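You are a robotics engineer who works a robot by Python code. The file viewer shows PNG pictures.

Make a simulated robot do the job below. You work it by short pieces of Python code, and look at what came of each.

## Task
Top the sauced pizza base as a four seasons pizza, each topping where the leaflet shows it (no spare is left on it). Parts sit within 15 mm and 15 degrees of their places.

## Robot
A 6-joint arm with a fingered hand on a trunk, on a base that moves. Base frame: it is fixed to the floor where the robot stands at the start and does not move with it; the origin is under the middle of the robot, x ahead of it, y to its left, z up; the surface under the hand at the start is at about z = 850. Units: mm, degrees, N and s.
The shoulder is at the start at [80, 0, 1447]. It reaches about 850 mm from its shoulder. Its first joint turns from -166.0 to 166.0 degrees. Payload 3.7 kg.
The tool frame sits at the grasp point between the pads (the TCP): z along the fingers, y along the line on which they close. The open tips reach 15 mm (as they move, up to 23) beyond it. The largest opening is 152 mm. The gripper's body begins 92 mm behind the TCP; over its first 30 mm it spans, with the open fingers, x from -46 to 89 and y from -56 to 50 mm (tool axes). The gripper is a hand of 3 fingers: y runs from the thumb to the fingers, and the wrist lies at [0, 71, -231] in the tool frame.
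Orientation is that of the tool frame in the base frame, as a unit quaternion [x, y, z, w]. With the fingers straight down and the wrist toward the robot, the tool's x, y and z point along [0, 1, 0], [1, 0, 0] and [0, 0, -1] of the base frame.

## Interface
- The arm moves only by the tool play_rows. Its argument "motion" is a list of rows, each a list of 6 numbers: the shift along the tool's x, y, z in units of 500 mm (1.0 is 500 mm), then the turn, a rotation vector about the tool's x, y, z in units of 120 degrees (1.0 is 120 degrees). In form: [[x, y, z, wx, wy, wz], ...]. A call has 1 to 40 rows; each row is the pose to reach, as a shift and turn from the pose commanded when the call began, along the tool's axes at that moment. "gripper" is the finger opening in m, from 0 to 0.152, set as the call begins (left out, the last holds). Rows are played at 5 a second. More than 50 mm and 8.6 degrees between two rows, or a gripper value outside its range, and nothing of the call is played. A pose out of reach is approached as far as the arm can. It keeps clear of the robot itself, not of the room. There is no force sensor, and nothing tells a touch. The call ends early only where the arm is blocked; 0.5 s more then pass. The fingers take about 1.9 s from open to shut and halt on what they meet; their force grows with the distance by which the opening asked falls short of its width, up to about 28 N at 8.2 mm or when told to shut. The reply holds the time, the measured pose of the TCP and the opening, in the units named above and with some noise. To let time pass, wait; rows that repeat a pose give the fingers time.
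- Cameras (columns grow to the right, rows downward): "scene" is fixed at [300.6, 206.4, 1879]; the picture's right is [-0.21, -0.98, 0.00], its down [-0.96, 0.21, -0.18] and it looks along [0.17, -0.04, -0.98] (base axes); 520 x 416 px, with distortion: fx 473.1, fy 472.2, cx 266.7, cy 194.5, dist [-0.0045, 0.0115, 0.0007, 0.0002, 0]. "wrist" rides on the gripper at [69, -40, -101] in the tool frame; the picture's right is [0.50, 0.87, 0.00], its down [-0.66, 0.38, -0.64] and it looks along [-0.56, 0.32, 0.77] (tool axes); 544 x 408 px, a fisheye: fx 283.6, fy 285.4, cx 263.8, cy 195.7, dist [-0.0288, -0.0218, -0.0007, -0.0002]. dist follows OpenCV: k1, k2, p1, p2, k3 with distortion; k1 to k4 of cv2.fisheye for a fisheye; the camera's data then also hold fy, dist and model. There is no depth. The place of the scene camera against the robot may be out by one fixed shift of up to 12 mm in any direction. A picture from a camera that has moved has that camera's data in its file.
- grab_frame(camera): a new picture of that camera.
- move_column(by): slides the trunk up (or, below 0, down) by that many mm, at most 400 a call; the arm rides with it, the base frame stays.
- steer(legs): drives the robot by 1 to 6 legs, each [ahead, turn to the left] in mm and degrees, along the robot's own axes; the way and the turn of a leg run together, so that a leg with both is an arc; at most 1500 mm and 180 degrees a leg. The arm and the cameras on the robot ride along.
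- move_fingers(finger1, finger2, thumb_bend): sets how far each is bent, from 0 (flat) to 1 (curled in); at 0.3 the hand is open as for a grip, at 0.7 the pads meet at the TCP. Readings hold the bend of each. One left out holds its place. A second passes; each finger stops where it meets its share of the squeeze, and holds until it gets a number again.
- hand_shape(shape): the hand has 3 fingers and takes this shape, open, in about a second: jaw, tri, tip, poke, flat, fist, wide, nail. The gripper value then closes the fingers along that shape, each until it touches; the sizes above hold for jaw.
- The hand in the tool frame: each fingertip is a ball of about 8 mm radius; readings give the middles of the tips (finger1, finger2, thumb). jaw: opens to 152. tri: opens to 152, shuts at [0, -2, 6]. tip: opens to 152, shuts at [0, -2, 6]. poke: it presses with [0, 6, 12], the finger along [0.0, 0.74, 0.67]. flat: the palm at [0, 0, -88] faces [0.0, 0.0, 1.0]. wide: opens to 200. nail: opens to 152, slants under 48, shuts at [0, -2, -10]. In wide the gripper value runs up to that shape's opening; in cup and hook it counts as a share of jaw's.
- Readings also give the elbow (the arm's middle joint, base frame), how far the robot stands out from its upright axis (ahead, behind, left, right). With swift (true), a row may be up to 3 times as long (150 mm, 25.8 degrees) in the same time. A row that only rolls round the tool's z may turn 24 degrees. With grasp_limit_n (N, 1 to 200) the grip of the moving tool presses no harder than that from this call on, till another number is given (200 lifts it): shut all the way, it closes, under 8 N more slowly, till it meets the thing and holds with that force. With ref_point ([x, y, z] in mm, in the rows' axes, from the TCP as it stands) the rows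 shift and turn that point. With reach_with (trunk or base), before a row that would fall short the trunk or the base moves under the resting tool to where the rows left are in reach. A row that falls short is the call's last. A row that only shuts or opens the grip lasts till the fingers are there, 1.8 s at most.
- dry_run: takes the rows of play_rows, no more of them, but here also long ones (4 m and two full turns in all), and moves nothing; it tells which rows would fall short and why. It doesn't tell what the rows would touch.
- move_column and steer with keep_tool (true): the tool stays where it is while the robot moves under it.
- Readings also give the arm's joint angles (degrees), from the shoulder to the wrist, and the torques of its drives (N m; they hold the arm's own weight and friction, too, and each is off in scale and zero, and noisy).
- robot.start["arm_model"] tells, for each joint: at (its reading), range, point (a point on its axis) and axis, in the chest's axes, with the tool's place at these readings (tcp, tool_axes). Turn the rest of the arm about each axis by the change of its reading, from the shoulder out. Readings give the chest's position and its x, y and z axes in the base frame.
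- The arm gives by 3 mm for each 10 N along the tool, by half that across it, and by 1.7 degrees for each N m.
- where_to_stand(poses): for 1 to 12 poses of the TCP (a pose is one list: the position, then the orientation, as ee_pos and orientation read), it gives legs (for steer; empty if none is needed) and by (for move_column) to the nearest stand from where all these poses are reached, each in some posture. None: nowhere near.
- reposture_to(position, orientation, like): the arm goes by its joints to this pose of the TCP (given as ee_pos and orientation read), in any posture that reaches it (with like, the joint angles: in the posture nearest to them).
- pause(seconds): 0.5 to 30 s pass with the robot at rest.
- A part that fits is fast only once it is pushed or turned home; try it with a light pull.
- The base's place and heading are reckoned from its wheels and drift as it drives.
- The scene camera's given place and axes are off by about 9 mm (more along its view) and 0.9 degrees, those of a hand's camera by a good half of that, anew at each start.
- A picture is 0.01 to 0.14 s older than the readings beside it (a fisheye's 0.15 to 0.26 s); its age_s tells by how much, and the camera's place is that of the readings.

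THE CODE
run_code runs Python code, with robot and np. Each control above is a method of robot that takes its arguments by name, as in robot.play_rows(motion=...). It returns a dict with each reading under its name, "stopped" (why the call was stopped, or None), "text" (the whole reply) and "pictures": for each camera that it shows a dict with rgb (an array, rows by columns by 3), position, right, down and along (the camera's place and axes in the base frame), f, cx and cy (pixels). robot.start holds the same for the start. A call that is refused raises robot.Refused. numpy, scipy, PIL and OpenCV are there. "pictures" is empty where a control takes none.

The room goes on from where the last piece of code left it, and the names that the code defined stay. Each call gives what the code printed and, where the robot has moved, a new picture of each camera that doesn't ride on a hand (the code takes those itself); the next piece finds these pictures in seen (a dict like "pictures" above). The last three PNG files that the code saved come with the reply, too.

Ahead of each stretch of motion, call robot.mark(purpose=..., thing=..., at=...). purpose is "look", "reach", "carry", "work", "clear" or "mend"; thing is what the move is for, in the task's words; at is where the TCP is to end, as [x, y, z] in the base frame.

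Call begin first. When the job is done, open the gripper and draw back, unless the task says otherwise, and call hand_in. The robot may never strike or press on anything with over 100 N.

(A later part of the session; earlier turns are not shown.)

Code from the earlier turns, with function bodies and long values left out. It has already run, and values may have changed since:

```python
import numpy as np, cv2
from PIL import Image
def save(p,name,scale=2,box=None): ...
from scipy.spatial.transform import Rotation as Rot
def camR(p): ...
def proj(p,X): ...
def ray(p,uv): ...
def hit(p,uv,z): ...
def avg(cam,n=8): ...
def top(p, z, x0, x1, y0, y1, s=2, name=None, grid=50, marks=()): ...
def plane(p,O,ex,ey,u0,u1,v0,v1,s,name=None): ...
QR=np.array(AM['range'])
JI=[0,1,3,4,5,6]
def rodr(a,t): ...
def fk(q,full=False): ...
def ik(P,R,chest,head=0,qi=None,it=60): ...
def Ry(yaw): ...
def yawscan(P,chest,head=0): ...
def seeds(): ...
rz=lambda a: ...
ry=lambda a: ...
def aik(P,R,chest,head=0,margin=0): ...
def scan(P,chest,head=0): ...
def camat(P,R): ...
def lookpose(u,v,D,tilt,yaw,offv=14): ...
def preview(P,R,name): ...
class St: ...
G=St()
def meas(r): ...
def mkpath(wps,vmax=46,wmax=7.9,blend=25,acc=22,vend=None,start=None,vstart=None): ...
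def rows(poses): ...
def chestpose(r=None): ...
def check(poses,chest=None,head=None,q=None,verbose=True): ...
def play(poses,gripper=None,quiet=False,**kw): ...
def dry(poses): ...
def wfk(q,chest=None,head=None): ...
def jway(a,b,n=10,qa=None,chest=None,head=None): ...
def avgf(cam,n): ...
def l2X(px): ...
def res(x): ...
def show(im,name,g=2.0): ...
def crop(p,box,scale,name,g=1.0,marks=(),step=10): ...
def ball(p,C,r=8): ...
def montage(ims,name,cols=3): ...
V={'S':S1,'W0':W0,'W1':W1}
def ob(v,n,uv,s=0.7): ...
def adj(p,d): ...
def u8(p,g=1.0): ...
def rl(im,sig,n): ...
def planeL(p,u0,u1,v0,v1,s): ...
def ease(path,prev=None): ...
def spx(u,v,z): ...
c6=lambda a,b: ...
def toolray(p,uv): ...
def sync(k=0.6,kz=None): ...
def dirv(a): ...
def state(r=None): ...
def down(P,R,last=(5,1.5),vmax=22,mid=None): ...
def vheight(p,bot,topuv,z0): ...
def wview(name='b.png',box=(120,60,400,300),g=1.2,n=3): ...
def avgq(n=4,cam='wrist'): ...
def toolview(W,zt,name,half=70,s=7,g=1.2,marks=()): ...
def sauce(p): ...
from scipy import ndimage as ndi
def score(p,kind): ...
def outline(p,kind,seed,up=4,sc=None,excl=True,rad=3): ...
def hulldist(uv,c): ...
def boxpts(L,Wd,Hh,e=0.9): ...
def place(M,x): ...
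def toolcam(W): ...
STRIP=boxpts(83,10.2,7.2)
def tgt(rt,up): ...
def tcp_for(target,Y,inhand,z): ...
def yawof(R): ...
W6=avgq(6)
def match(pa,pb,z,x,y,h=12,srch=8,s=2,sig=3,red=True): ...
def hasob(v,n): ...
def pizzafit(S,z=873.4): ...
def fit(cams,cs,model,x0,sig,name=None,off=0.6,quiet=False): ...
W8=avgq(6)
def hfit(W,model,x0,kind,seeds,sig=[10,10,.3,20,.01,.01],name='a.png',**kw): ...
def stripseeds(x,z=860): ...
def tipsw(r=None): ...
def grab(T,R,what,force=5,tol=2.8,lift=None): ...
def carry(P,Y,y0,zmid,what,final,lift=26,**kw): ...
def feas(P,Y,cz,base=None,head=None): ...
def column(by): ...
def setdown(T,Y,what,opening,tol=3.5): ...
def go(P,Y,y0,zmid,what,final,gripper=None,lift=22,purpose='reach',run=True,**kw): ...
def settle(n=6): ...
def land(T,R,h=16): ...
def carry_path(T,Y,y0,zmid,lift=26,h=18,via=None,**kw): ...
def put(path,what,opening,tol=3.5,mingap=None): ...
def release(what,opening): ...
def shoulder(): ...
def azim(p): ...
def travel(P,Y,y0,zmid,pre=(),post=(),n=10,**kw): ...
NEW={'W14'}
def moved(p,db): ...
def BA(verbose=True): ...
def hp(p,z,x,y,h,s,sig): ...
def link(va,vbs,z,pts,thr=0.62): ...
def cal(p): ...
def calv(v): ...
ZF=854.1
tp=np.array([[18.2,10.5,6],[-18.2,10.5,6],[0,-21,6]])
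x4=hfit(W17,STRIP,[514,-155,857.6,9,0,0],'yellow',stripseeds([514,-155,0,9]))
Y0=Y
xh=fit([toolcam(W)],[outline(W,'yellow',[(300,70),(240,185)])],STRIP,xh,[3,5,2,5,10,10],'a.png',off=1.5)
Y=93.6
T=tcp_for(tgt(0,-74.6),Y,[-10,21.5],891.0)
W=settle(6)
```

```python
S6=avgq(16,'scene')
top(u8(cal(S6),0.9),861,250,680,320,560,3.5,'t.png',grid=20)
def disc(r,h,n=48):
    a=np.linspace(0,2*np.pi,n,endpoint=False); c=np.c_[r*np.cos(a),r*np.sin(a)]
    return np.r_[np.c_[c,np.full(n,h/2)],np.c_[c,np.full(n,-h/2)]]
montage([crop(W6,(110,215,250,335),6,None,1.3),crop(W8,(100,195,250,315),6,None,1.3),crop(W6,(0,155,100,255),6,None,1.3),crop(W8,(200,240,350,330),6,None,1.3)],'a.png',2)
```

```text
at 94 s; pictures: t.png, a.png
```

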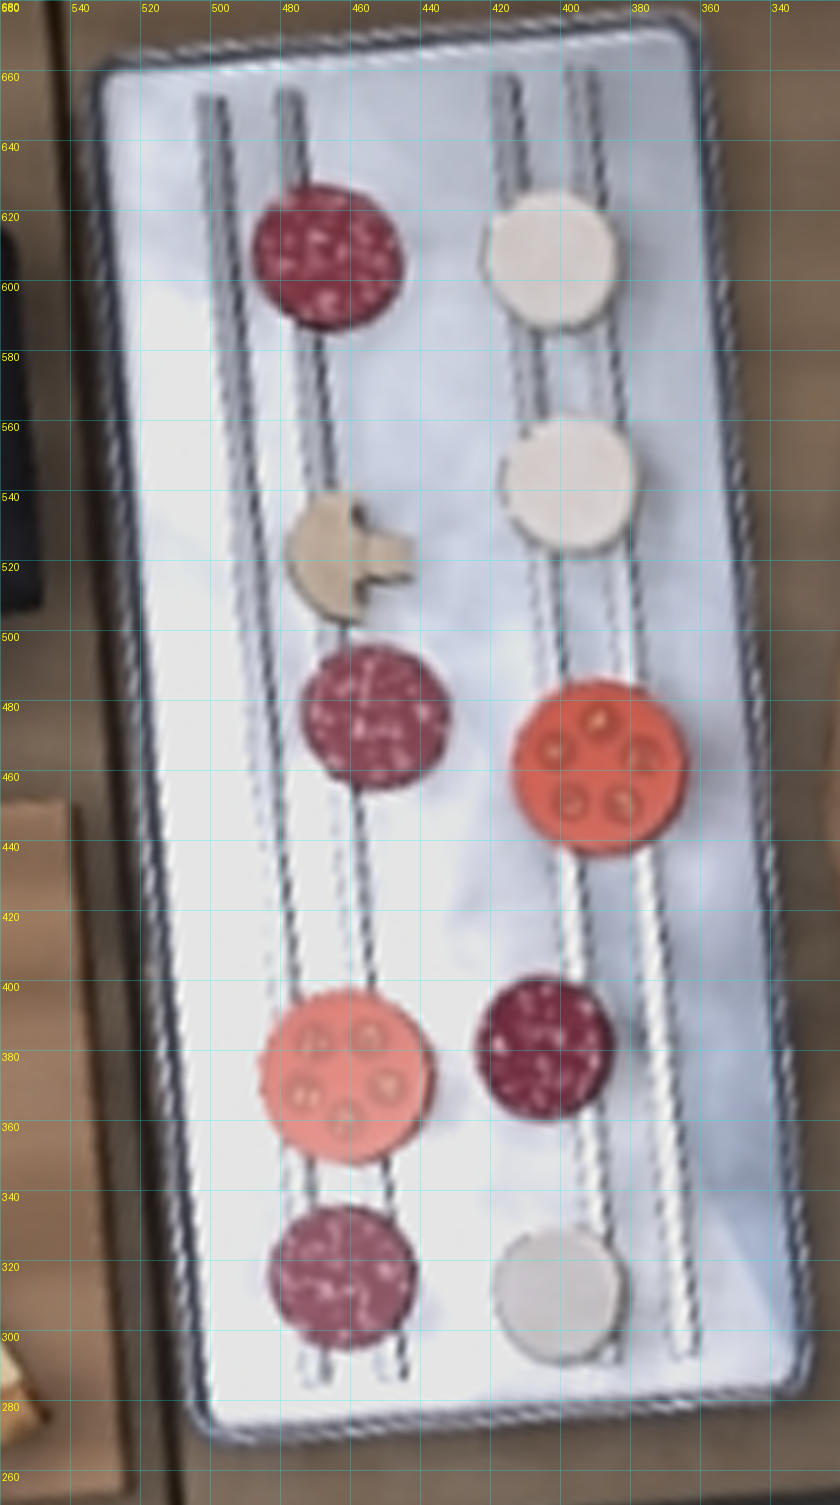

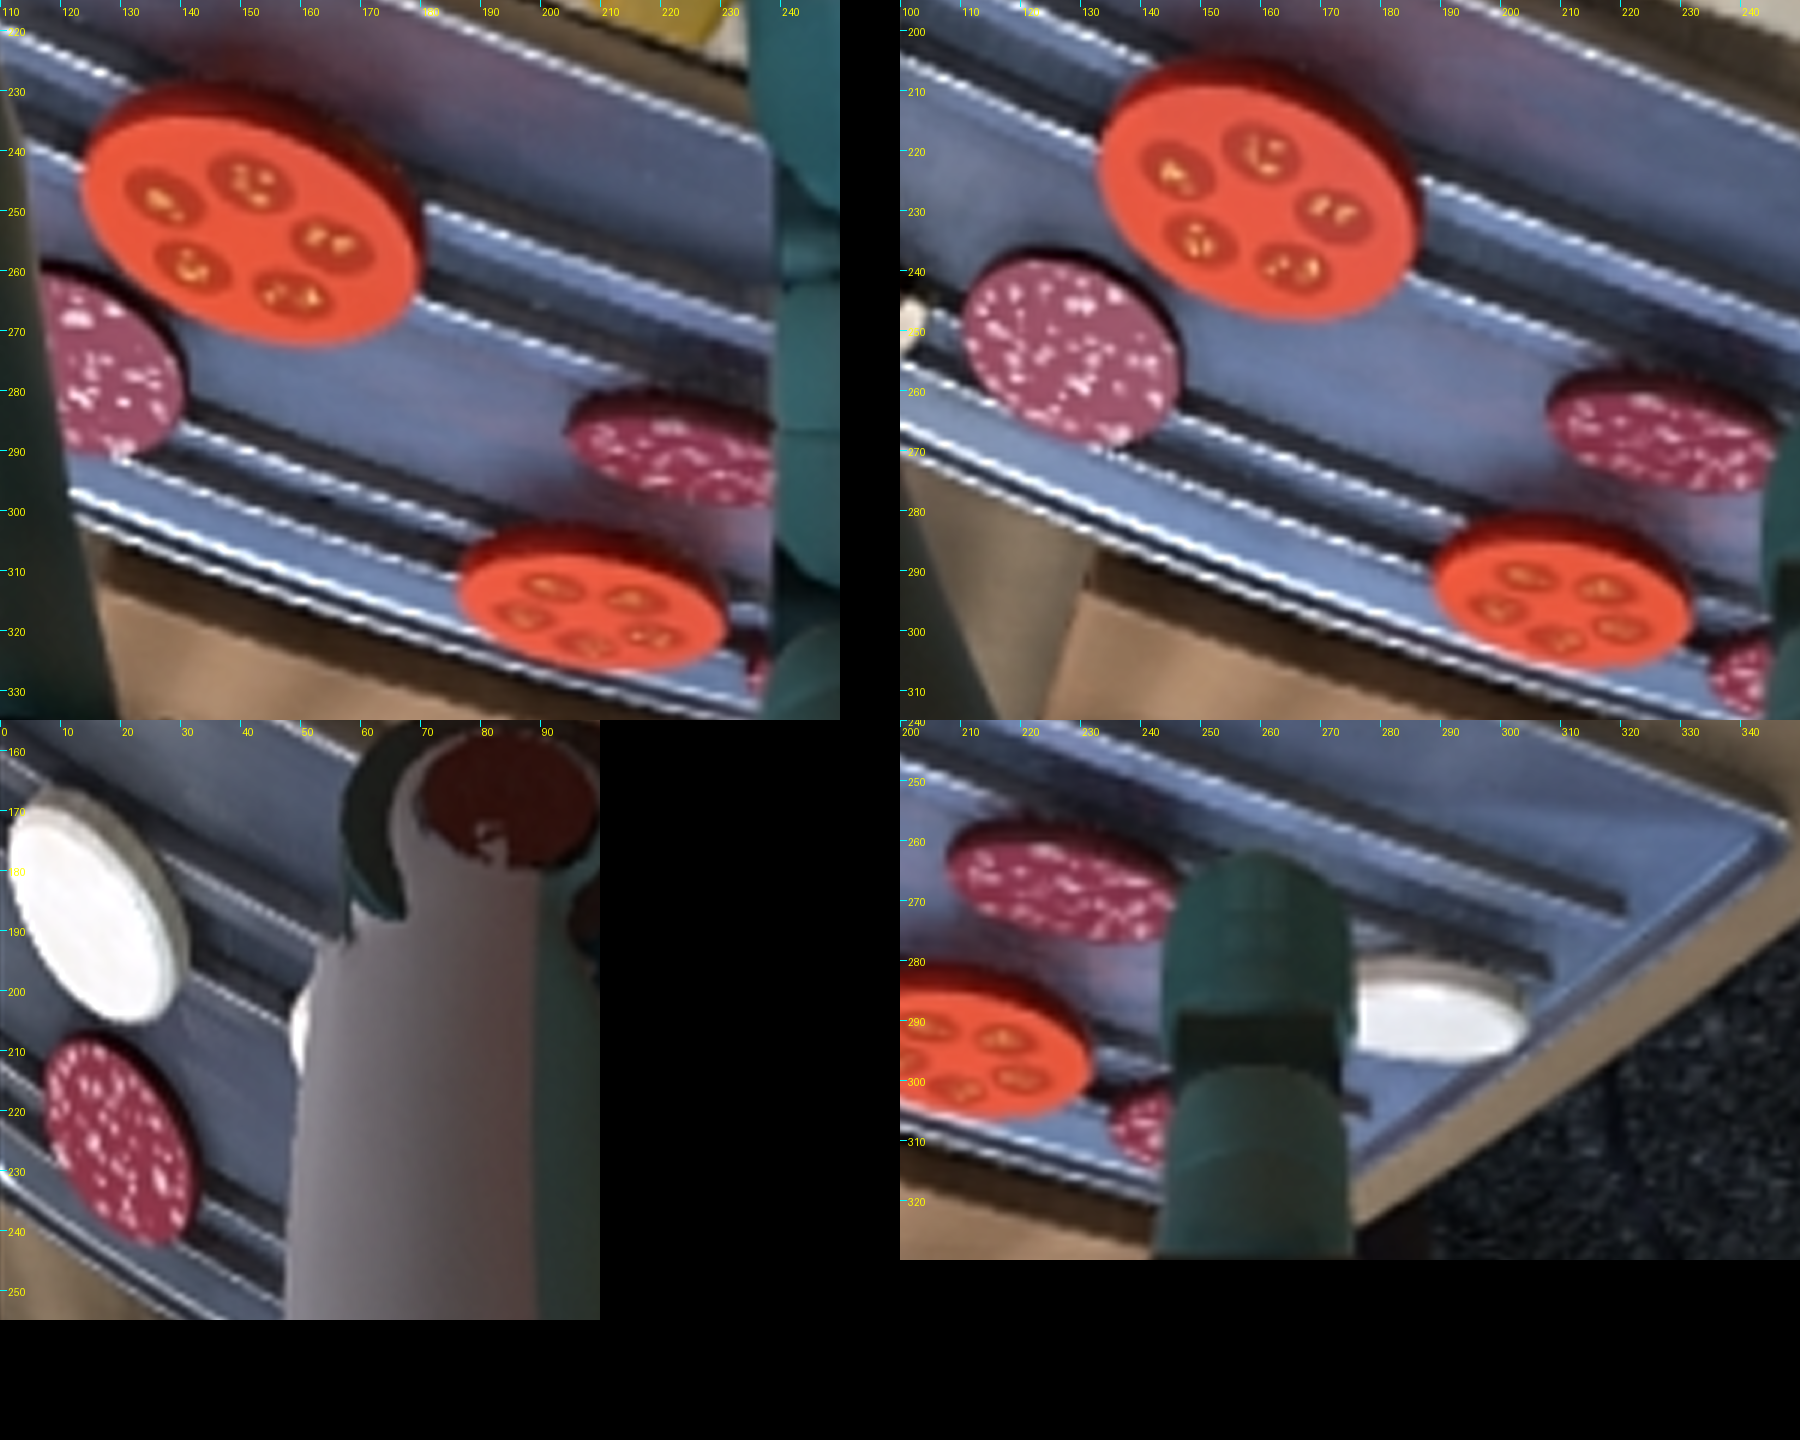

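```python
def Rt(yaw,tilt=0,hi=0):
    """hand at yaw, tilted so that the side towards world direction hi is higher"""
    return Rot.from_rotvec(np.radians(tilt)*dirv(hi-90)).as_matrix()@Ry(yaw)
def feasR(P,R,cz=None):
    c,h=chestpose(); c=c.copy()
    if cz: c[2]=cz
    o=aik(P,R,c,h,-30)
    if not o: return '  far  '
    q=min(o,key=lambda q:q[5]); m=np.minimum(q-QR[:,0],QR[:,1]-q)[JI]
    return '%3.0f(J%d)'%(m.min(),JI[m.argmin()]+1)
print((Rt(150,8.5,94.6)@tp.T).T.round(1))
SAL=disc(21,5)
Sx={}
for n,(x,y,tl) in dict(a=(606,466.5,14),b=(475,452.5,12.8),c=(380.5,404.5,-12.5),d=(315,462,0)).items():
    z=ZF+(9 if tl==0 else 21*np.sin(np.radians(abs(tl)))+2.5)
    Sx[n]=hfit(S6,SAL,[x,y,z,4.6,0,tl],'red',[[x,y,z+2]],sig=[10,10,.2,.01,.01,.5],name=None,off=0.5)
for n in 'bc': hfit(W8,disc,[*Sx[n],21,5],'red',[[*Sx[n][:2],864]],sig=[10,10,.3,.01,.01,5,2,2],name='a.png',off=0.6)
czs=(1386,1410,1430,1450)
for nm,P,R in (('Sb',[475,452,872],Rt(147,8.5,94.6)),('Sc',[380,404,872],Rt(205,8.5,-85.4)),('Sc',[380,404,872],Rt(200,8.5,-85.4)),('Sd',[315,462,873],Ry(124.6)),('Sd',[315,462,873],Ry(130)),('s1',[*tgt(-39.5,39.8),892],Ry(170)),('s2',[*tgt(-35.3,89.7),892],Ry(154)),('s3',[*tgt(-90.6,35.6),892],Ry(183))):
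    print(nm,[feasR(P,R,cz) for cz in czs],[feasR(np.array(P)+[0,0,28],R,cz) for cz in czs])
```

```text
[[-18.3  -9.5  -7.3]
 [ -0.   21.7  -2.8]
 [ 18.1  -9.5  -7.7]]
fit [604.5 466.7 861.7   4.6   0.   14. ] med res 1.41 n 67
fit [474.7 449.2 861.2   4.6   0.   12.8] med res 1.71 n 66
fit [379.2 406.2 861.1   4.6   0.  -12.6] med res 1.6 n 67
fit [315.  467.5 863.1   4.6   0.   -0. ] med res 2.2 n 72
fit [474.2 454.7 861.2   4.6   0.   10.4  19.3   3.9] med res 0.36 n 149
fit [379.2 408.1 861.1   4.6  -0.  -10.2  18.6   3.5] med res 0.3 n 102
Sb [' 34(J6)', ' 39(J6)', ' 43(J6)', ' 48(J6)'] [' 29(J6)', ' 33(J6)', ' 37(J6)', ' 41(J6)']
Sc ['  7(J7)', '  9(J7)', ' 10(J7)', ' 12(J7)'] ['  5(J7)', '  7(J7)', '  8(J7)', ' 10(J7)']
Sc [' 13(J7)', ' 15(J7)', ' 16(J7)', ' 18(J7)'] [' 11(J7)', ' 12(J7)', ' 14(J7)', ' 16(J7)']
Sd [' -0(J6)', '  4(J6)', '  7(J6)', ' 11(J6)'] [' -4(J6)', ' -1(J6)', '  3(J6)', '  6(J6)']
Sd ['  3(J6)', '  7(J6)', ' 10(J6)', ' 14(J6)'] [' -2(J6)', '  2(J6)', '  5(J6)', '  9(J6)']
s1 [' 11(J7)', ' 12(J7)', ' 13(J7)', ' 14(J7)'] ['  9(J7)', ' 10(J7)', ' 11(J7)', ' 12(J7)']
s2 [' 29(J7)', ' 31(J7)', ' 33(J7)', ' 35(J7)'] [' 26(J7)', ' 28(J7)', ' 30(J7)', ' 32(J7)']
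s3 ['  3(J7)', '  4(J7)', '  5(J7)', '  6(J7)'] ['  3(J7)', '  3(J7)', '  4(J7)', '  5(J7)']
at 94 s; pictures: a.png
```

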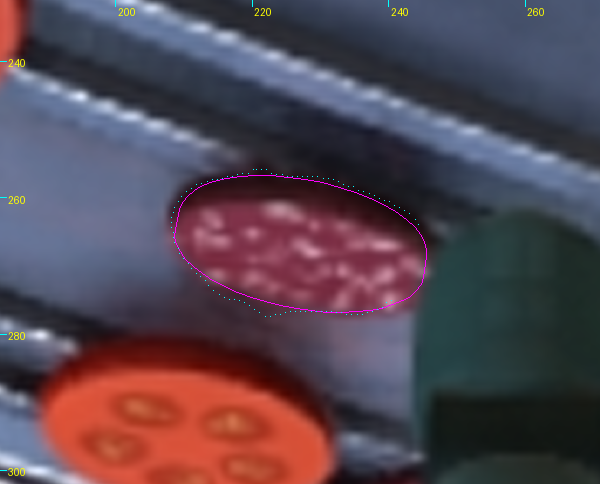

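```python
_score=score
def score(p,kind):
    if kind=='red':
        a=ndi.gaussian_filter(p['rgb'].astype(np.float32),(0.5,0.5,0)); s=a.sum(-1)+12
        return ndi.grey_closing((a[...,0]-a[...,1])/s,size=(3,3))-0.055
    return _score(p,kind)
for n in 'abcd': Sx[n]=hfit(S6,SAL,Sx[n],'red',[[*Sx[n][:2],864]],sig=[10,10,.2,.01,.01,.5],name=None,off=0.3)
def travelR(P,R1,Y,y0,zmid,pre=(),post=(),n=10,R0_=None,**kw):
    """as travel, but the lean blends from the present one to that of R1"""
    a,Ra=(pre[-1] if pre else (G.P,G.R)); P=np.array(P,float); wp=list(pre); s0,s1=y0-azim(a),Y-azim(P)
    l0=Rot.from_matrix(Ra@Ry(y0).T).as_rotvec(); l1=Rot.from_matrix(R1@Ry(Y).T).as_rotvec()
    for t in np.arange(1,n+1)/n:
        p=a+t*(P-a); p[2]+=max(0,zmid-(a[2]+P[2])/2)*np.sin(np.pi*t)**0.6 if t<1 else 0
        wp.append((p,Rot.from_rotvec(l0+t*(l1-l0)).as_matrix()@Ry(azim(p)+s0+t*(s1-s0))))
    return mkpath(wp+list(post),**kw)
def goR(P,R1,Y,y0,zmid,what,final,gripper=None,lift=22,dy=0,purpose='reach',late=True):
    """rise clear (opening unchanged), then arc over to the hover"""
    pre=[(G.P+[0,0,lift+6],rz(dy)@G.R)]
    path=travelR(P,R1,Y,y0+dy,zmid,pre=pre,blend=14,vstart=10,acc=16,vend=7)
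    if not check(path): dry(path); raise Exception('path')
    robot.mark(purpose=purpose,thing=what,at=[float(v) for v in np.round(final)])
    return play(path,gripper=gripper)
sync(0.5,0.2)
Y0=93.6; Y=147.0; Rg=Rt(Y,8.5,94.6); C=np.array([*Sx['b'][:2],ZF+11.7]); T=C-Rg@[0,0,6]
path=travelR(T+[0,0,30],Rg,Y,Y0+9,918,pre=[(G.P+[0,0,13],rz(3)@G.R),(G.P+[0,0,26],rz(9)@G.R)],blend=10,vstart=10,acc=16,vend=7); assert check(path)
print([p.round().tolist() for p,_ in path])
```

```text
fit [606.1 466.3 861.7   4.6   0.   14. ] med res 0.53 n 71
fit [475.  452.3 861.2   4.6   0.   12.8] med res 0.67 n 73
fit [380.5 404.3 861.1   4.6   0.  -12.7] med res 0.72 n 71
fit [ 3.150e+02  4.612e+02  8.631e+02  4.600e+00  0.000e+00 -1.000e-01] med res 0.84 n 73
n 11 q end [ -33.   30.    0.   73.  -31.  -86. -109.] min [ -33.   10.    0.   73.  -44. -112. -111.] max [  -8.   30.    0.  107.  -31.  -86. -100.]
[[404.0, 173.0, 898.0], [404.0, 173.0, 910.0], [409.0, 193.0, 919.0], [419.0, 233.0, 920.0], [430.0, 275.0, 919.0], [441.0, 319.0, 918.0], [452.0, 362.0, 914.0], [462.0, 400.0, 911.0], [469.0, 428.0, 907.0], [473.0, 445.0, 903.0], [475.0, 451.0, 902.0]]
at 94 s; pictures: none, as the robot has not moved
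```

```python
robot.mark(purpose='reach',thing='salami',at=[float(v) for v in T.round()])
r=play(path,gripper=53)
W18=settle(8); state(); V['W18']=W18; NEW.add('W18')
xb=hfit(W18,disc,[*Sx['b'],21,5],'red',[[*Sx['b'][:2],864]],sig=[10,10,.5,.01,1,3,2,1],off=0.6)
crop(W18,(0,0,544,408),3,'b.png',1.3,step=20)
top(u8(cal(W18),1.2),861,400,580,370,520,6,'t.png',grid=10,marks=[C+Rg@(np.array(t)-[0,0,6]) for t in G.last['fingertips']]);
```

```text
t 96.8 pos [473.5 451.3 900.8] err [-1.6 -0.1 -0.9] [ 0.02  0.29 -0.2 ] gap 52.4 stopped None
tips [[30.6, 17.3, 6.6], [-30.3, 16.5, 6.0], [0.1, -34.7, 6.0]] bend [0.56, 0.56, 0.56] tq [-0.3, 14.81, 2.55, 6.07, -0.33, -0.16, 0.08] gap 52.4
fit [474.5 452.7 861.2   4.6  -0.   16.6  20.9   5.4] med res 0.58 n 279
at 97 s; pictures: scene, a.png, b.png, t.png
```

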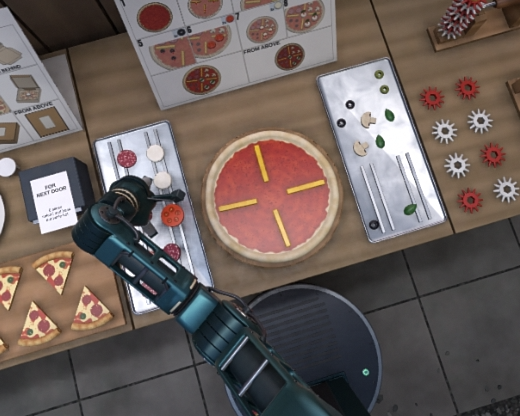

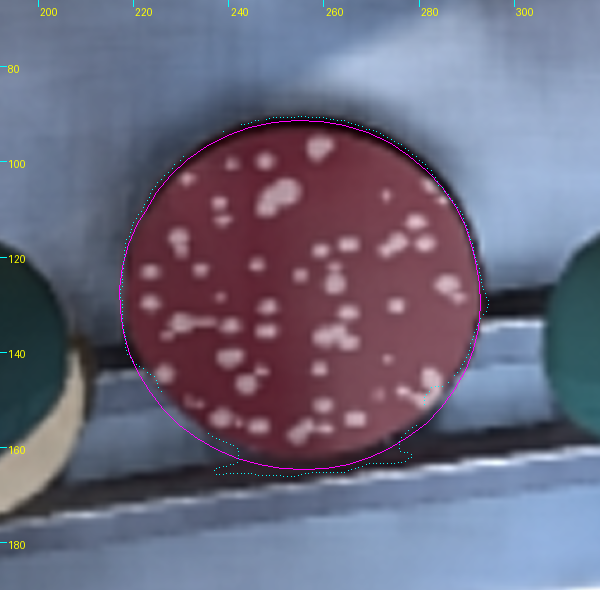

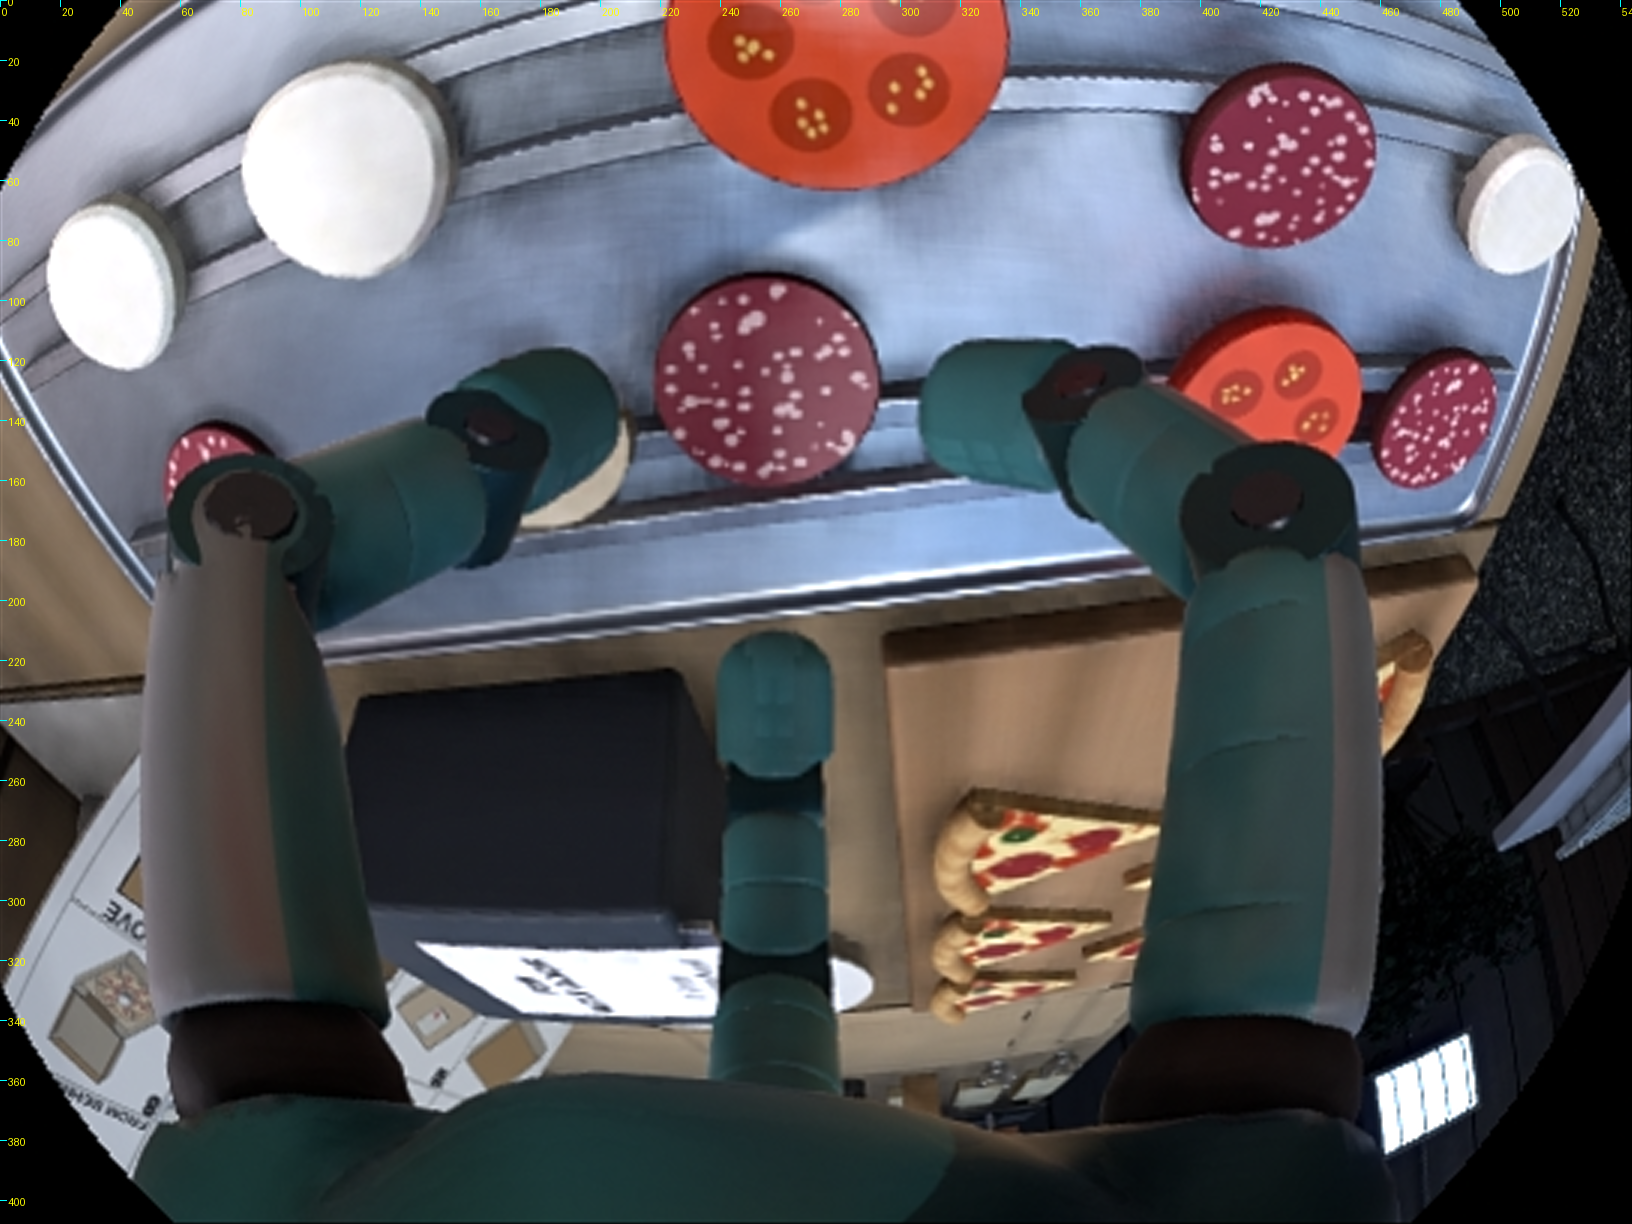

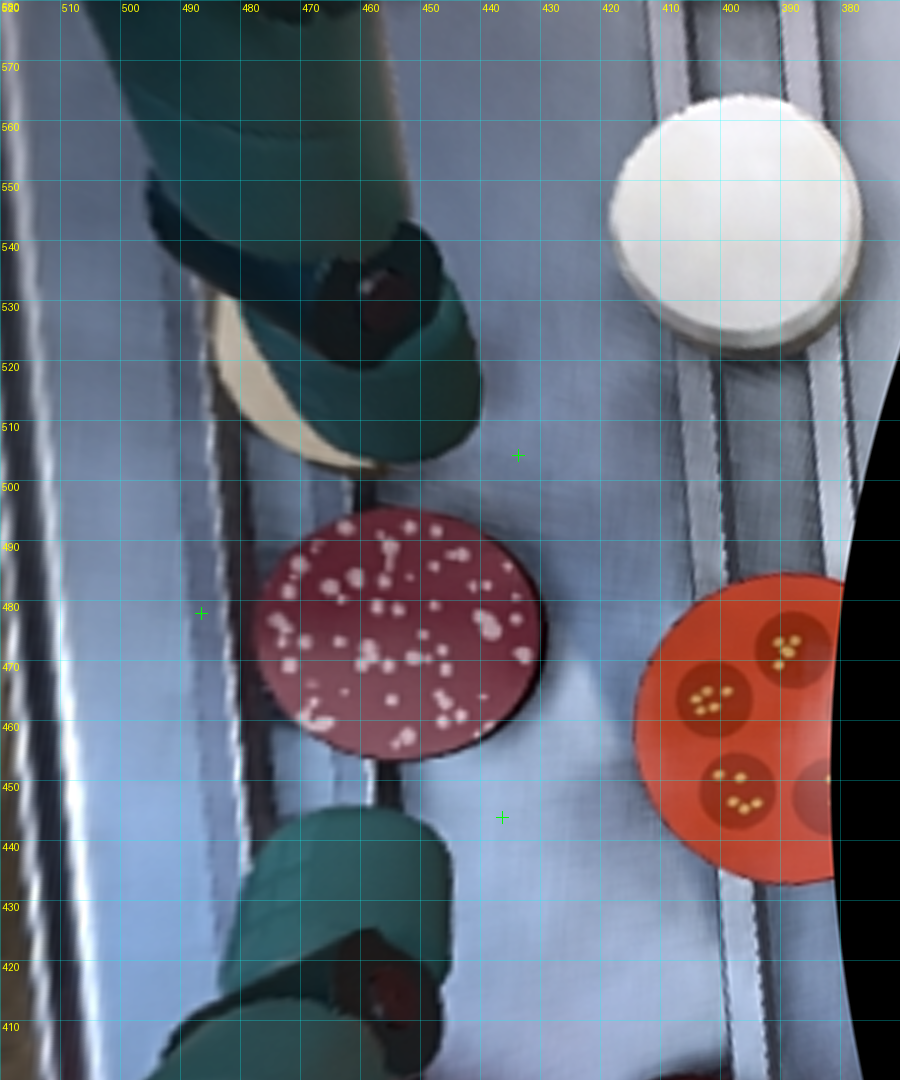

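```python
sync(0.8,0.5)
C=np.array([474.7,452.0,ZF+11.2]); T=C-Rg@[0,0,6]
ok=grab(T,Rg,'salami',force=3)
W=wview(box=(120,40,400,280))
```

```text
t 98.2 pos [475.1 449.9 872.2] err [ 0.3 -1.2  1. ] [-0.21 -0.53  0.26] gap 52.6 stopped None
tips [[30.6, 17.3, 6.6], [-30.3, 16.5, 6.0], [0.1, -34.1, 6.6]] bend [0.56, 0.56, 0.56] tq [-1.05, 13.25, 2.94, 4.9, -0.07, -0.11, 0.16] gap 52.6
tips world [[444.0, 434.6, 863.4], [477.6, 484.8, 871.2], [503.7, 432.5, 862.9]]
t 99.3 pos [474.7 451.4 870.9] err [-0.1  0.3 -0.3] [-0.11 -0.47  0.26] gap 39.2 stopped None
tips [[26.3, 15.1, 5.9], [-22.4, 13.1, 5.7], [0.0, -26.4, 6.4]] bend [0.59, 0.61, 0.6] tq [-0.4, 13.41, 3.19, 5.87, -0.24, -0.38, -0.03] gap 39.2
tips world [[447.8, 438.4, 863.1], [475.8, 477.9, 869.0], [496.9, 438.2, 862.4]]
at 99 s; pictures: scene, b.png
```

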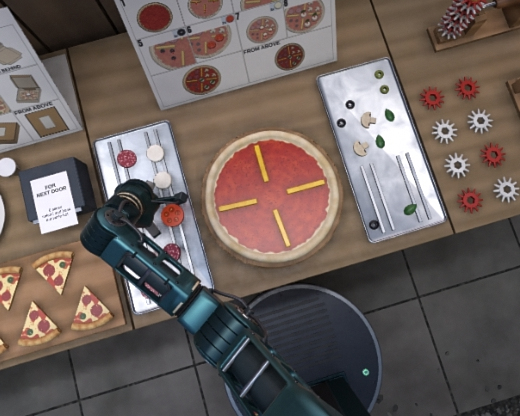

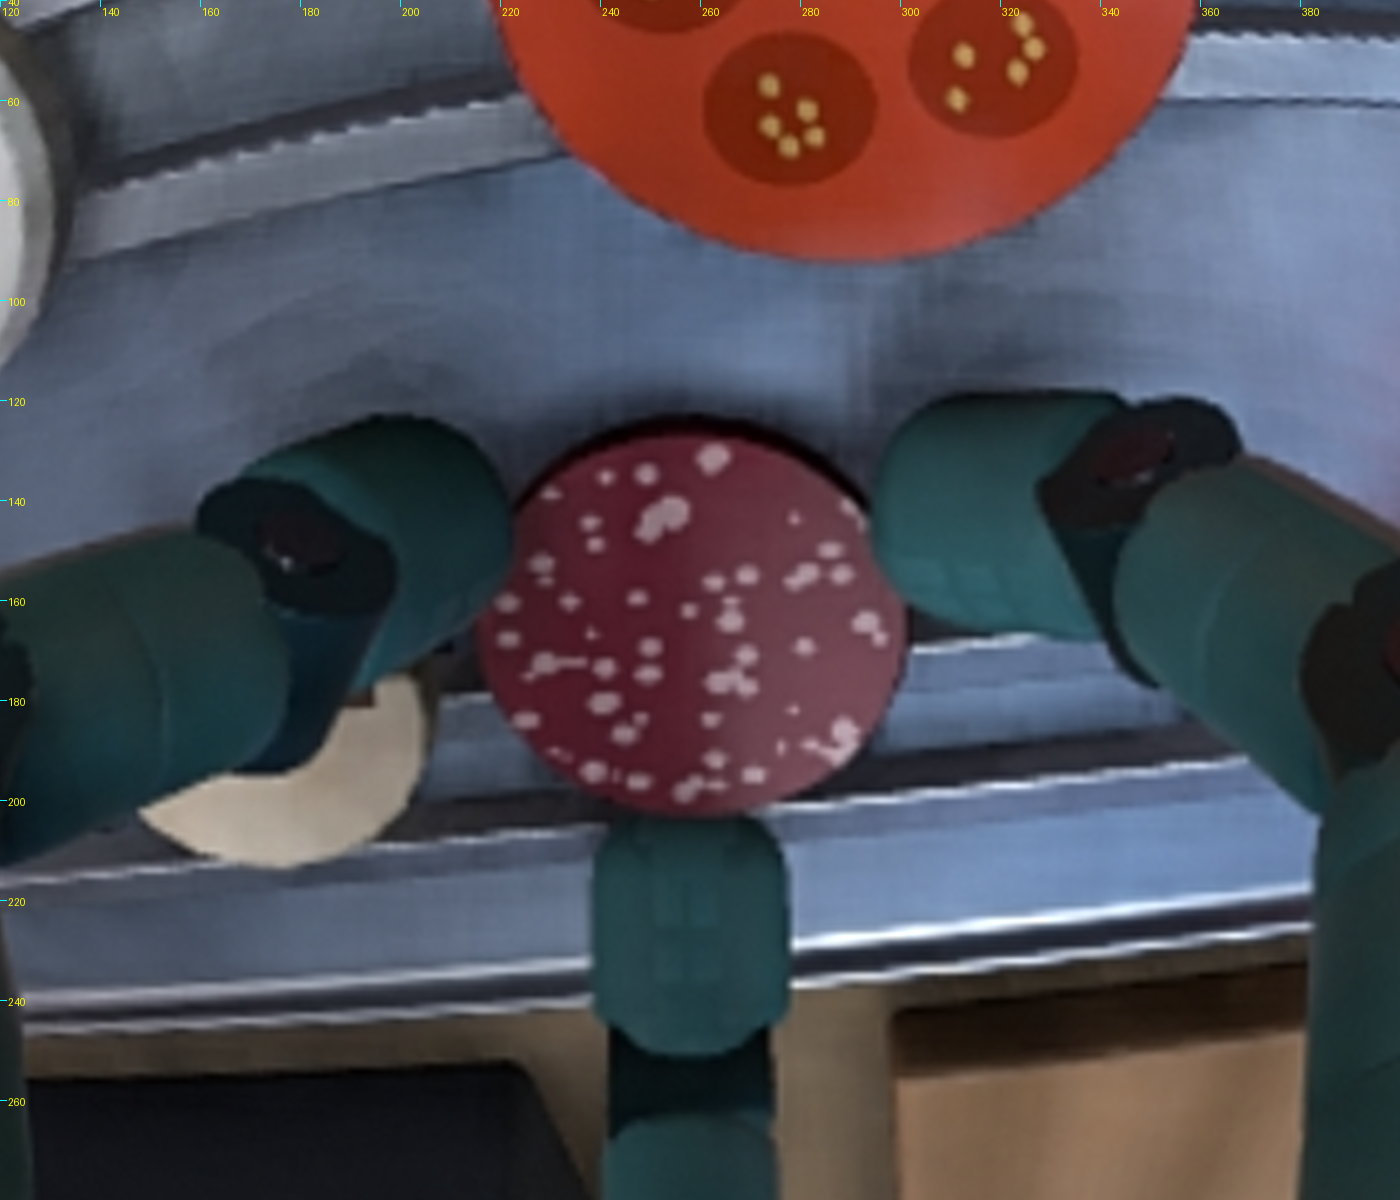

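```python
def carryR(P,R1,Y,y0,zmid,what,final,lift=26,post=(),run=True,tail=()):
    p0=G.P.copy(); first=[(p0+[0,0,h],G.R.copy()) for h in (7,15)]
    keep=(G.P,G.R); G.P=first[-1][0]
    rest=travelR(P,R1,Y,y0,zmid,pre=[(p0+[0,0,lift+8],G.R.copy())],post=post,blend=14,vstart=12,acc=16,vend=7); G.P,G.R=keep
    path=first+rest+list(tail)
    if not check(path): dry(path); raise Exception('path')
    if not run: return path
    robot.mark(purpose='carry',thing=what,at=[float(v) for v in np.round(final)])
    return play(path)
def inhand(W,model,kind,x0,seeds,sig=[4,4,3,.01,10,10],off=0.8,name='a.png'):
    tc=toolcam(W); return fit([tc],[outline(W,kind,proj(tc,np.array(seeds,float)))],model,x0,sig,name,off=off)
SALT=[tgt(-39.5,39.8),tgt(-35.3,89.7),tgt(-90.6,35.6)]; print(SALT)
Y0=Y; Y=170.0; T=np.r_[SALT[0],891.0]
r=carryR(T+[0,0,15],Ry(Y),Y,Y0,918,'salami',T); state()
W=wview(box=(120,40,400,280),g=1.4)
toolview(W,8,'t.png',half=50,s=9,g=1.4,marks=[(t[1],t[0]) for t in G.last['fingertips']]);
```

```text
[array([493.35401298, 211.18559037]), array([543.43018253, 211.3506442 ]), array([484.71633679, 261.72508532])]
n 11 q end [  -4.   14.    0.   99.  -13.  -76. -162.] min [ -33.   14.    0.   69.  -31.  -87. -162.] max [  -4.   30.    0.   99.  -13.  -76. -106.]
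t 102.0 pos [492.9 211.7 905.8] err [-0.5  0.5 -0.2] [ 0.07 -0.09  0.02] gap 0.0 stopped None
tips [[8.2, 4.2, 7.2], [-6.8, 3.9, 8.3], [-0.7, -7.2, 6.9]] bend [0.7, 0.7, 0.7] tq [-0.96, 11.26, 2.74, 5.98, -0.14, 0.17, 0.1] gap 0.0
at 102 s; pictures: scene, b.png, t.png
```

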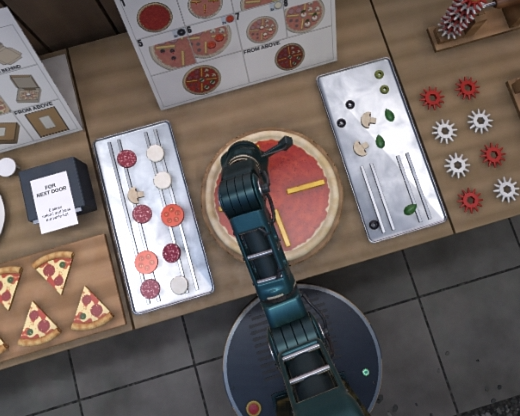

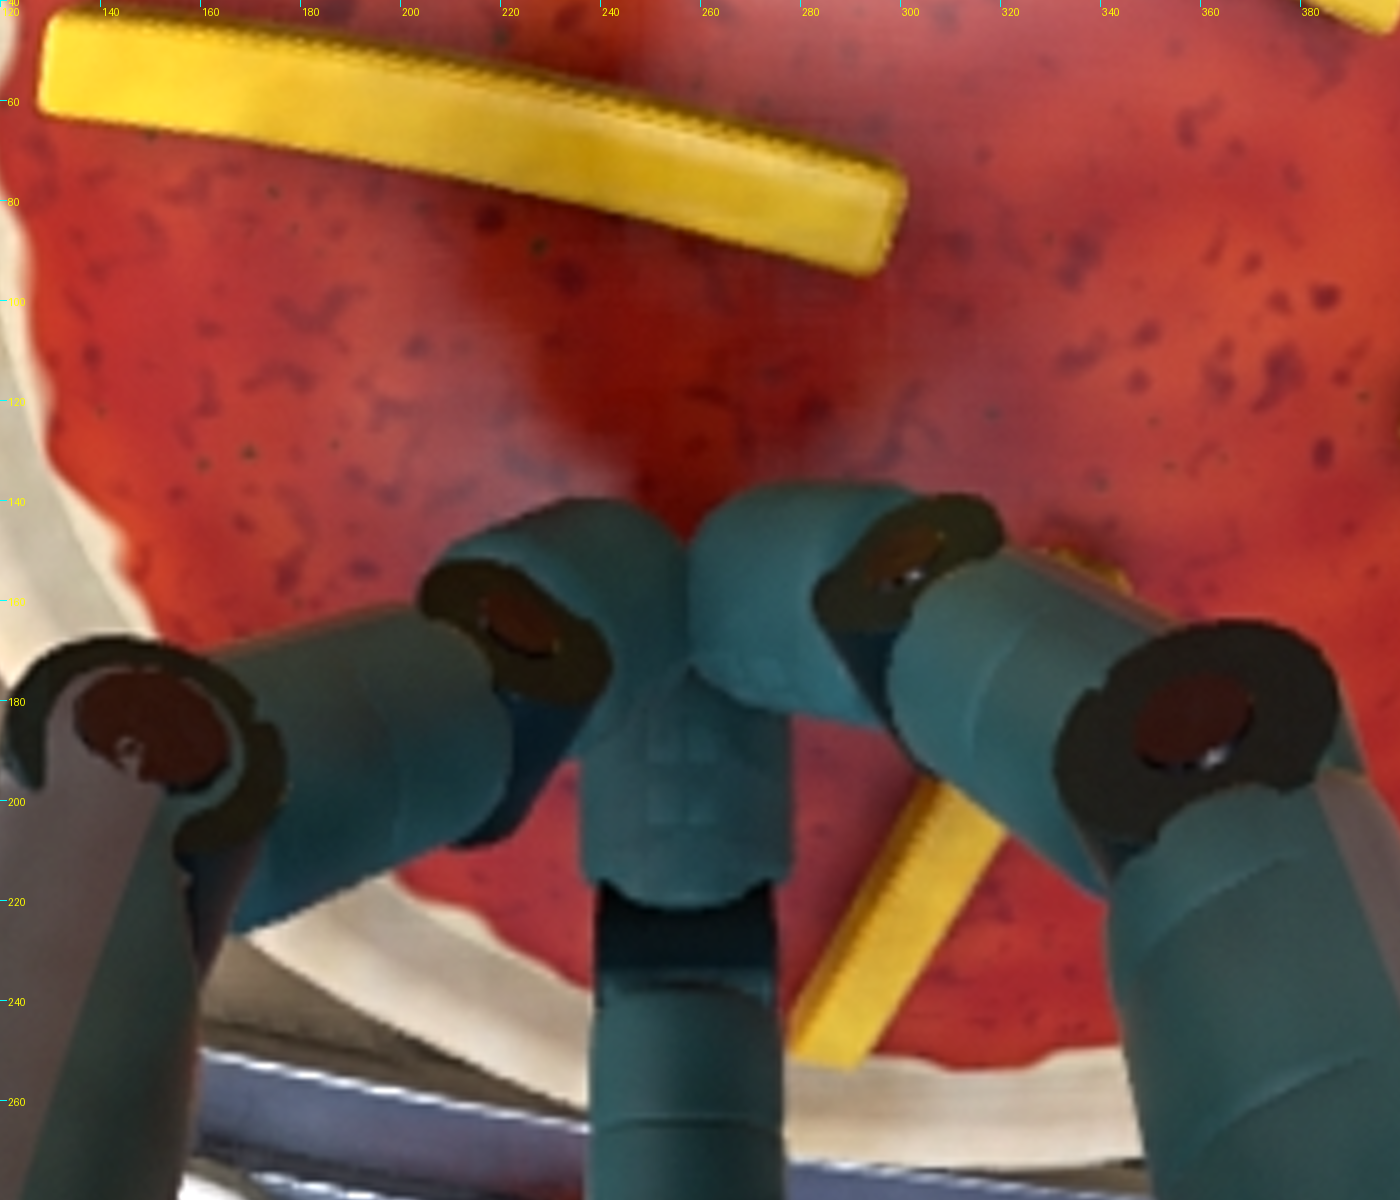

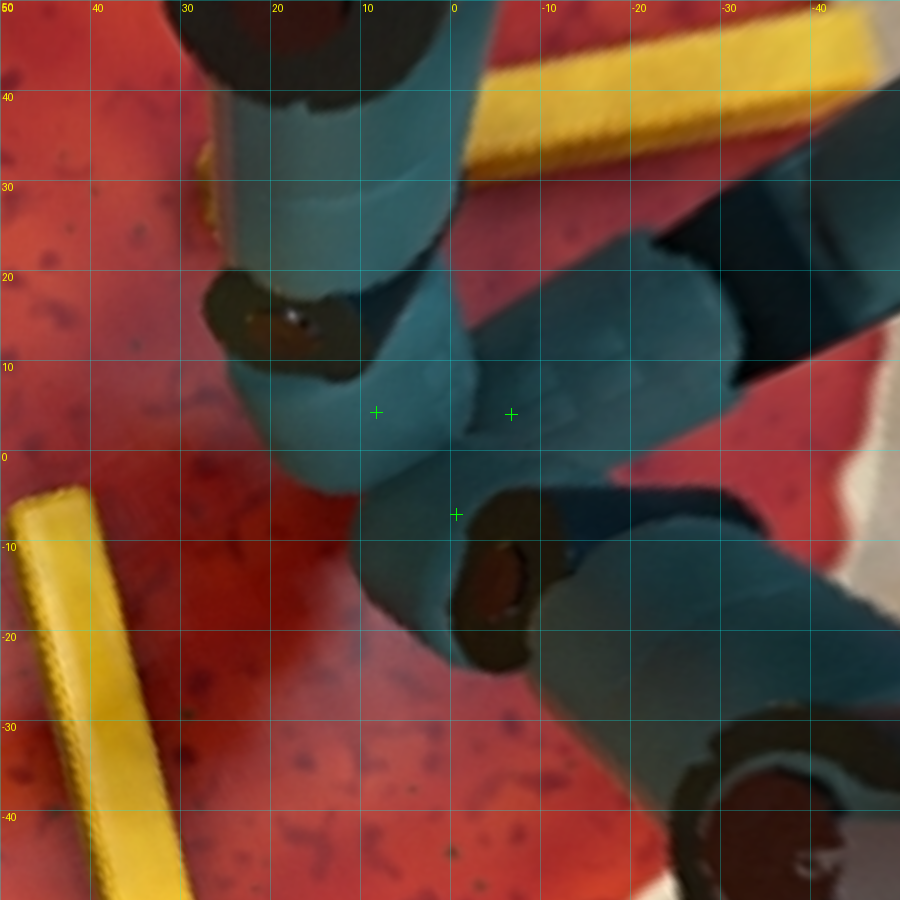

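```python
S7=avgq(16,'scene')
x=hfit(S7,SAL,Sx['b'],'red',[[*Sx['b'][:2],864]],sig=[10,10,.2,.01,.01,.5],name=None,off=0.3); print(Sx['b'].round(1))
ims=[]
for S in (S6,S7):
    top(u8(cal(S),0.9),861,420,560,400,510,6,'t.png',grid=20); ims.append(Image.open('t.png').copy())
montage(ims,'t.png',2)
pts_=np.array([(478,630),(485,675),(520,742),(580,790),(660,815),(700,817),(760,805),(830,768),(880,712),(908,635),(870,512),(820,460),(760,427),(690,415),(620,427),(560,460),(520,500)])/5+[120,40]
for th_ in (4,5): xh=fit([toolcam(W)],[pts_],disc(21,th_),[0,0,-10,-60,0,0],[5,5,5,.01,10,10],off=0)
print(G.log[-3][3:5],G.log[-2][3:5])
```

```text
fit [477.  452.7 861.2   4.6   0.   12.8] med res 0.66 n 72
[475.  452.3 861.2   4.6   0.   12.8]
fit [  1.3  -0.7 -12.8 -60.   -7.8  -1.9] med res 0.15 n 17
fit [  1.4  -1.  -13.4 -60.   -6.8  -2. ] med res 0.13 n 17
(array([475.1, 449.9, 872.2]), array([[-0.54052961, -0.84131797, -0.00343643],
       [-0.832864  ,  0.53451137,  0.14364942],
       [-0.11901803,  0.08050884, -0.98962267]])) (array([474.7, 451.4, 870.9]), array([[-0.54058892, -0.84127542, -0.00439253],
       [-0.83269046,  0.5343133 ,  0.14538189],
       [-0.11995922,  0.08224946, -0.98936586]]))
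at 102 s; pictures: t.png
```

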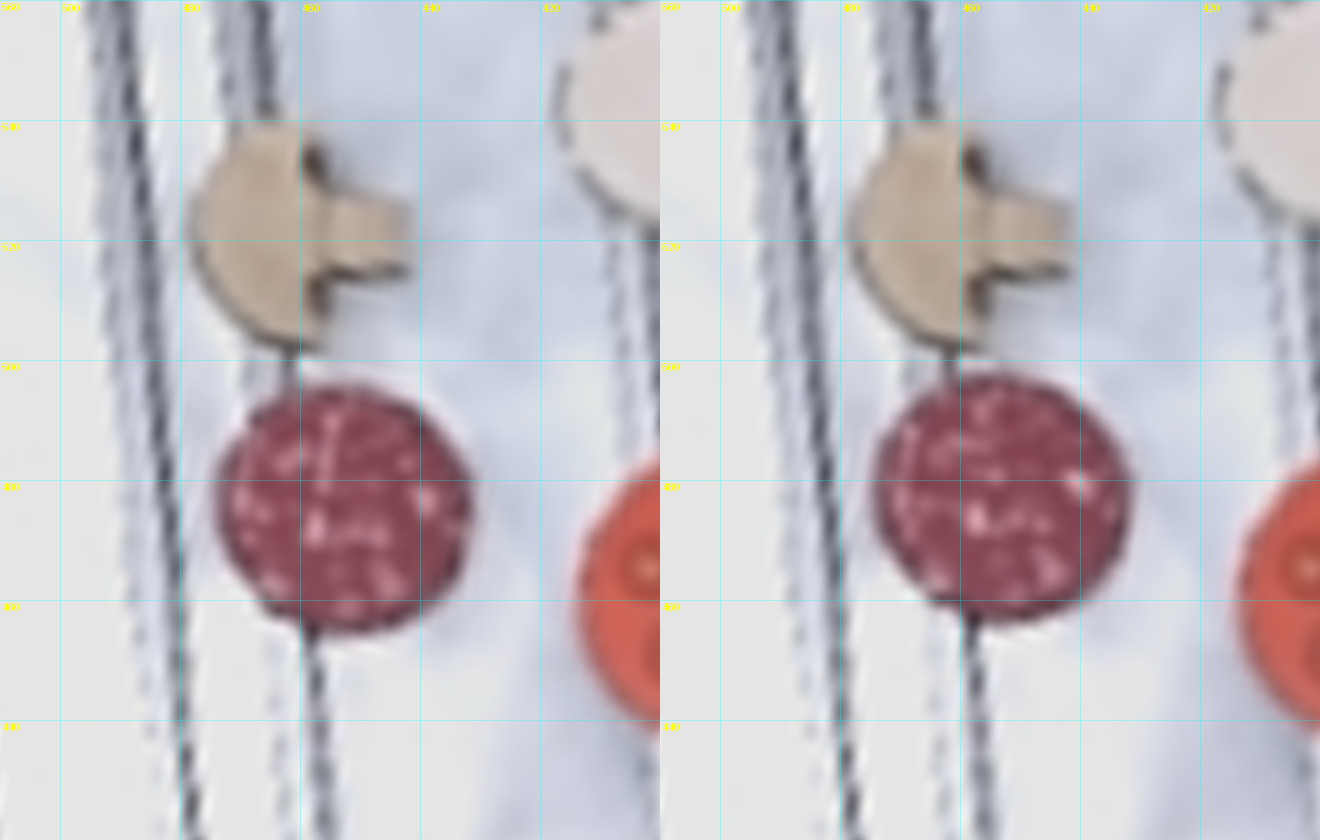

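```python
def sfit(model,x0,kind,S=None,seeds=None,sig=[10,10,.2,.01,.01,.5],off=0.3,name=None):
    S=S or avgq(10,'scene'); return hfit(S,model,x0,kind,seeds or [[x0[0],x0[1],x0[2]+3]],sig=sig,name=name,off=off)
Sx['b']=x; Sx['d']=sfit(SAL,Sx['d'],'red',S7)
print(hfit(W18,SAL,Sx['d'],'red',[[*Sx['d'][:2],866]],sig=[10,10,.2,.01,.01,.5],name=None))
sync(0.6,0.4)
Y0=170.0; Y=128.0; T=np.r_[Sx['d'][:2],871.0]
path=travelR(T+[0,0,24],Ry(Y+8),Y+8,Y0,918,blend=14,vstart=14,acc=16,vend=7); assert check(path)
robot.mark(purpose='reach',thing='salami',at=[float(v) for v in T.round()])
r=play(path,gripper=52)
W19=settle(6); state(); V['W19']=W19; NEW.add('W19')
xd=hfit(W19,disc,[*Sx['d'],21,5],'red',[[*Sx['d'][:2],866]],sig=[10,10,.3,.01,1,1,2,1],off=0.6)
top(u8(cal(W19),1.2),863,255,400,380,520,6,'t.png',grid=10,marks=[np.r_[xd[:2],0]+Ry(Y)@np.array(t) for t in G.last['fingertips']]);
crop(W19,(120,40,400,280),5,'b.png',1.3,step=20);
```

```text
fit [ 3.150e+02  4.611e+02  8.631e+02  4.600e+00  0.000e+00 -1.000e-01] med res 0.84 n 73
fit [3.552e+02 4.530e+02 8.631e+02 4.600e+00 0.000e+00 1.000e-01] med res 16.07 n 273
[3.55186624e+02 4.53020498e+02 8.63145473e+02 4.59999444e+00
 3.17863613e-04 1.40094410e-01]
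n 10 q end [ -53.   19.    0.   90.  -43. -112.  -93.] min [ -53.   11.    0.   90.  -43. -112. -159.] max [ -6.  19.   0. 106. -15. -77. -93.]
t 104.5 pos [315.1 460.8 893.8] err [ 0.1 -0.3 -1.2] [-0.27 -0.24  0.01] gap 51.9 stopped None
tips [[30.1, 17.6, 6.1], [-30.0, 17.1, 6.9], [0.3, -33.6, 6.7]] bend [0.56, 0.56, 0.56] tq [-0.06, 11.59, 2.95, 5.93, -0.44, -0.39, -0.01] gap 51.9
fit [ 3.133e+02  4.607e+02  8.631e+02  4.600e+00 -0.000e+00 -5.000e-01
  2.030e+01  4.300e+00] med res 0.21 n 281
at 105 s; pictures: scene, a.png, t.png, b.png
```

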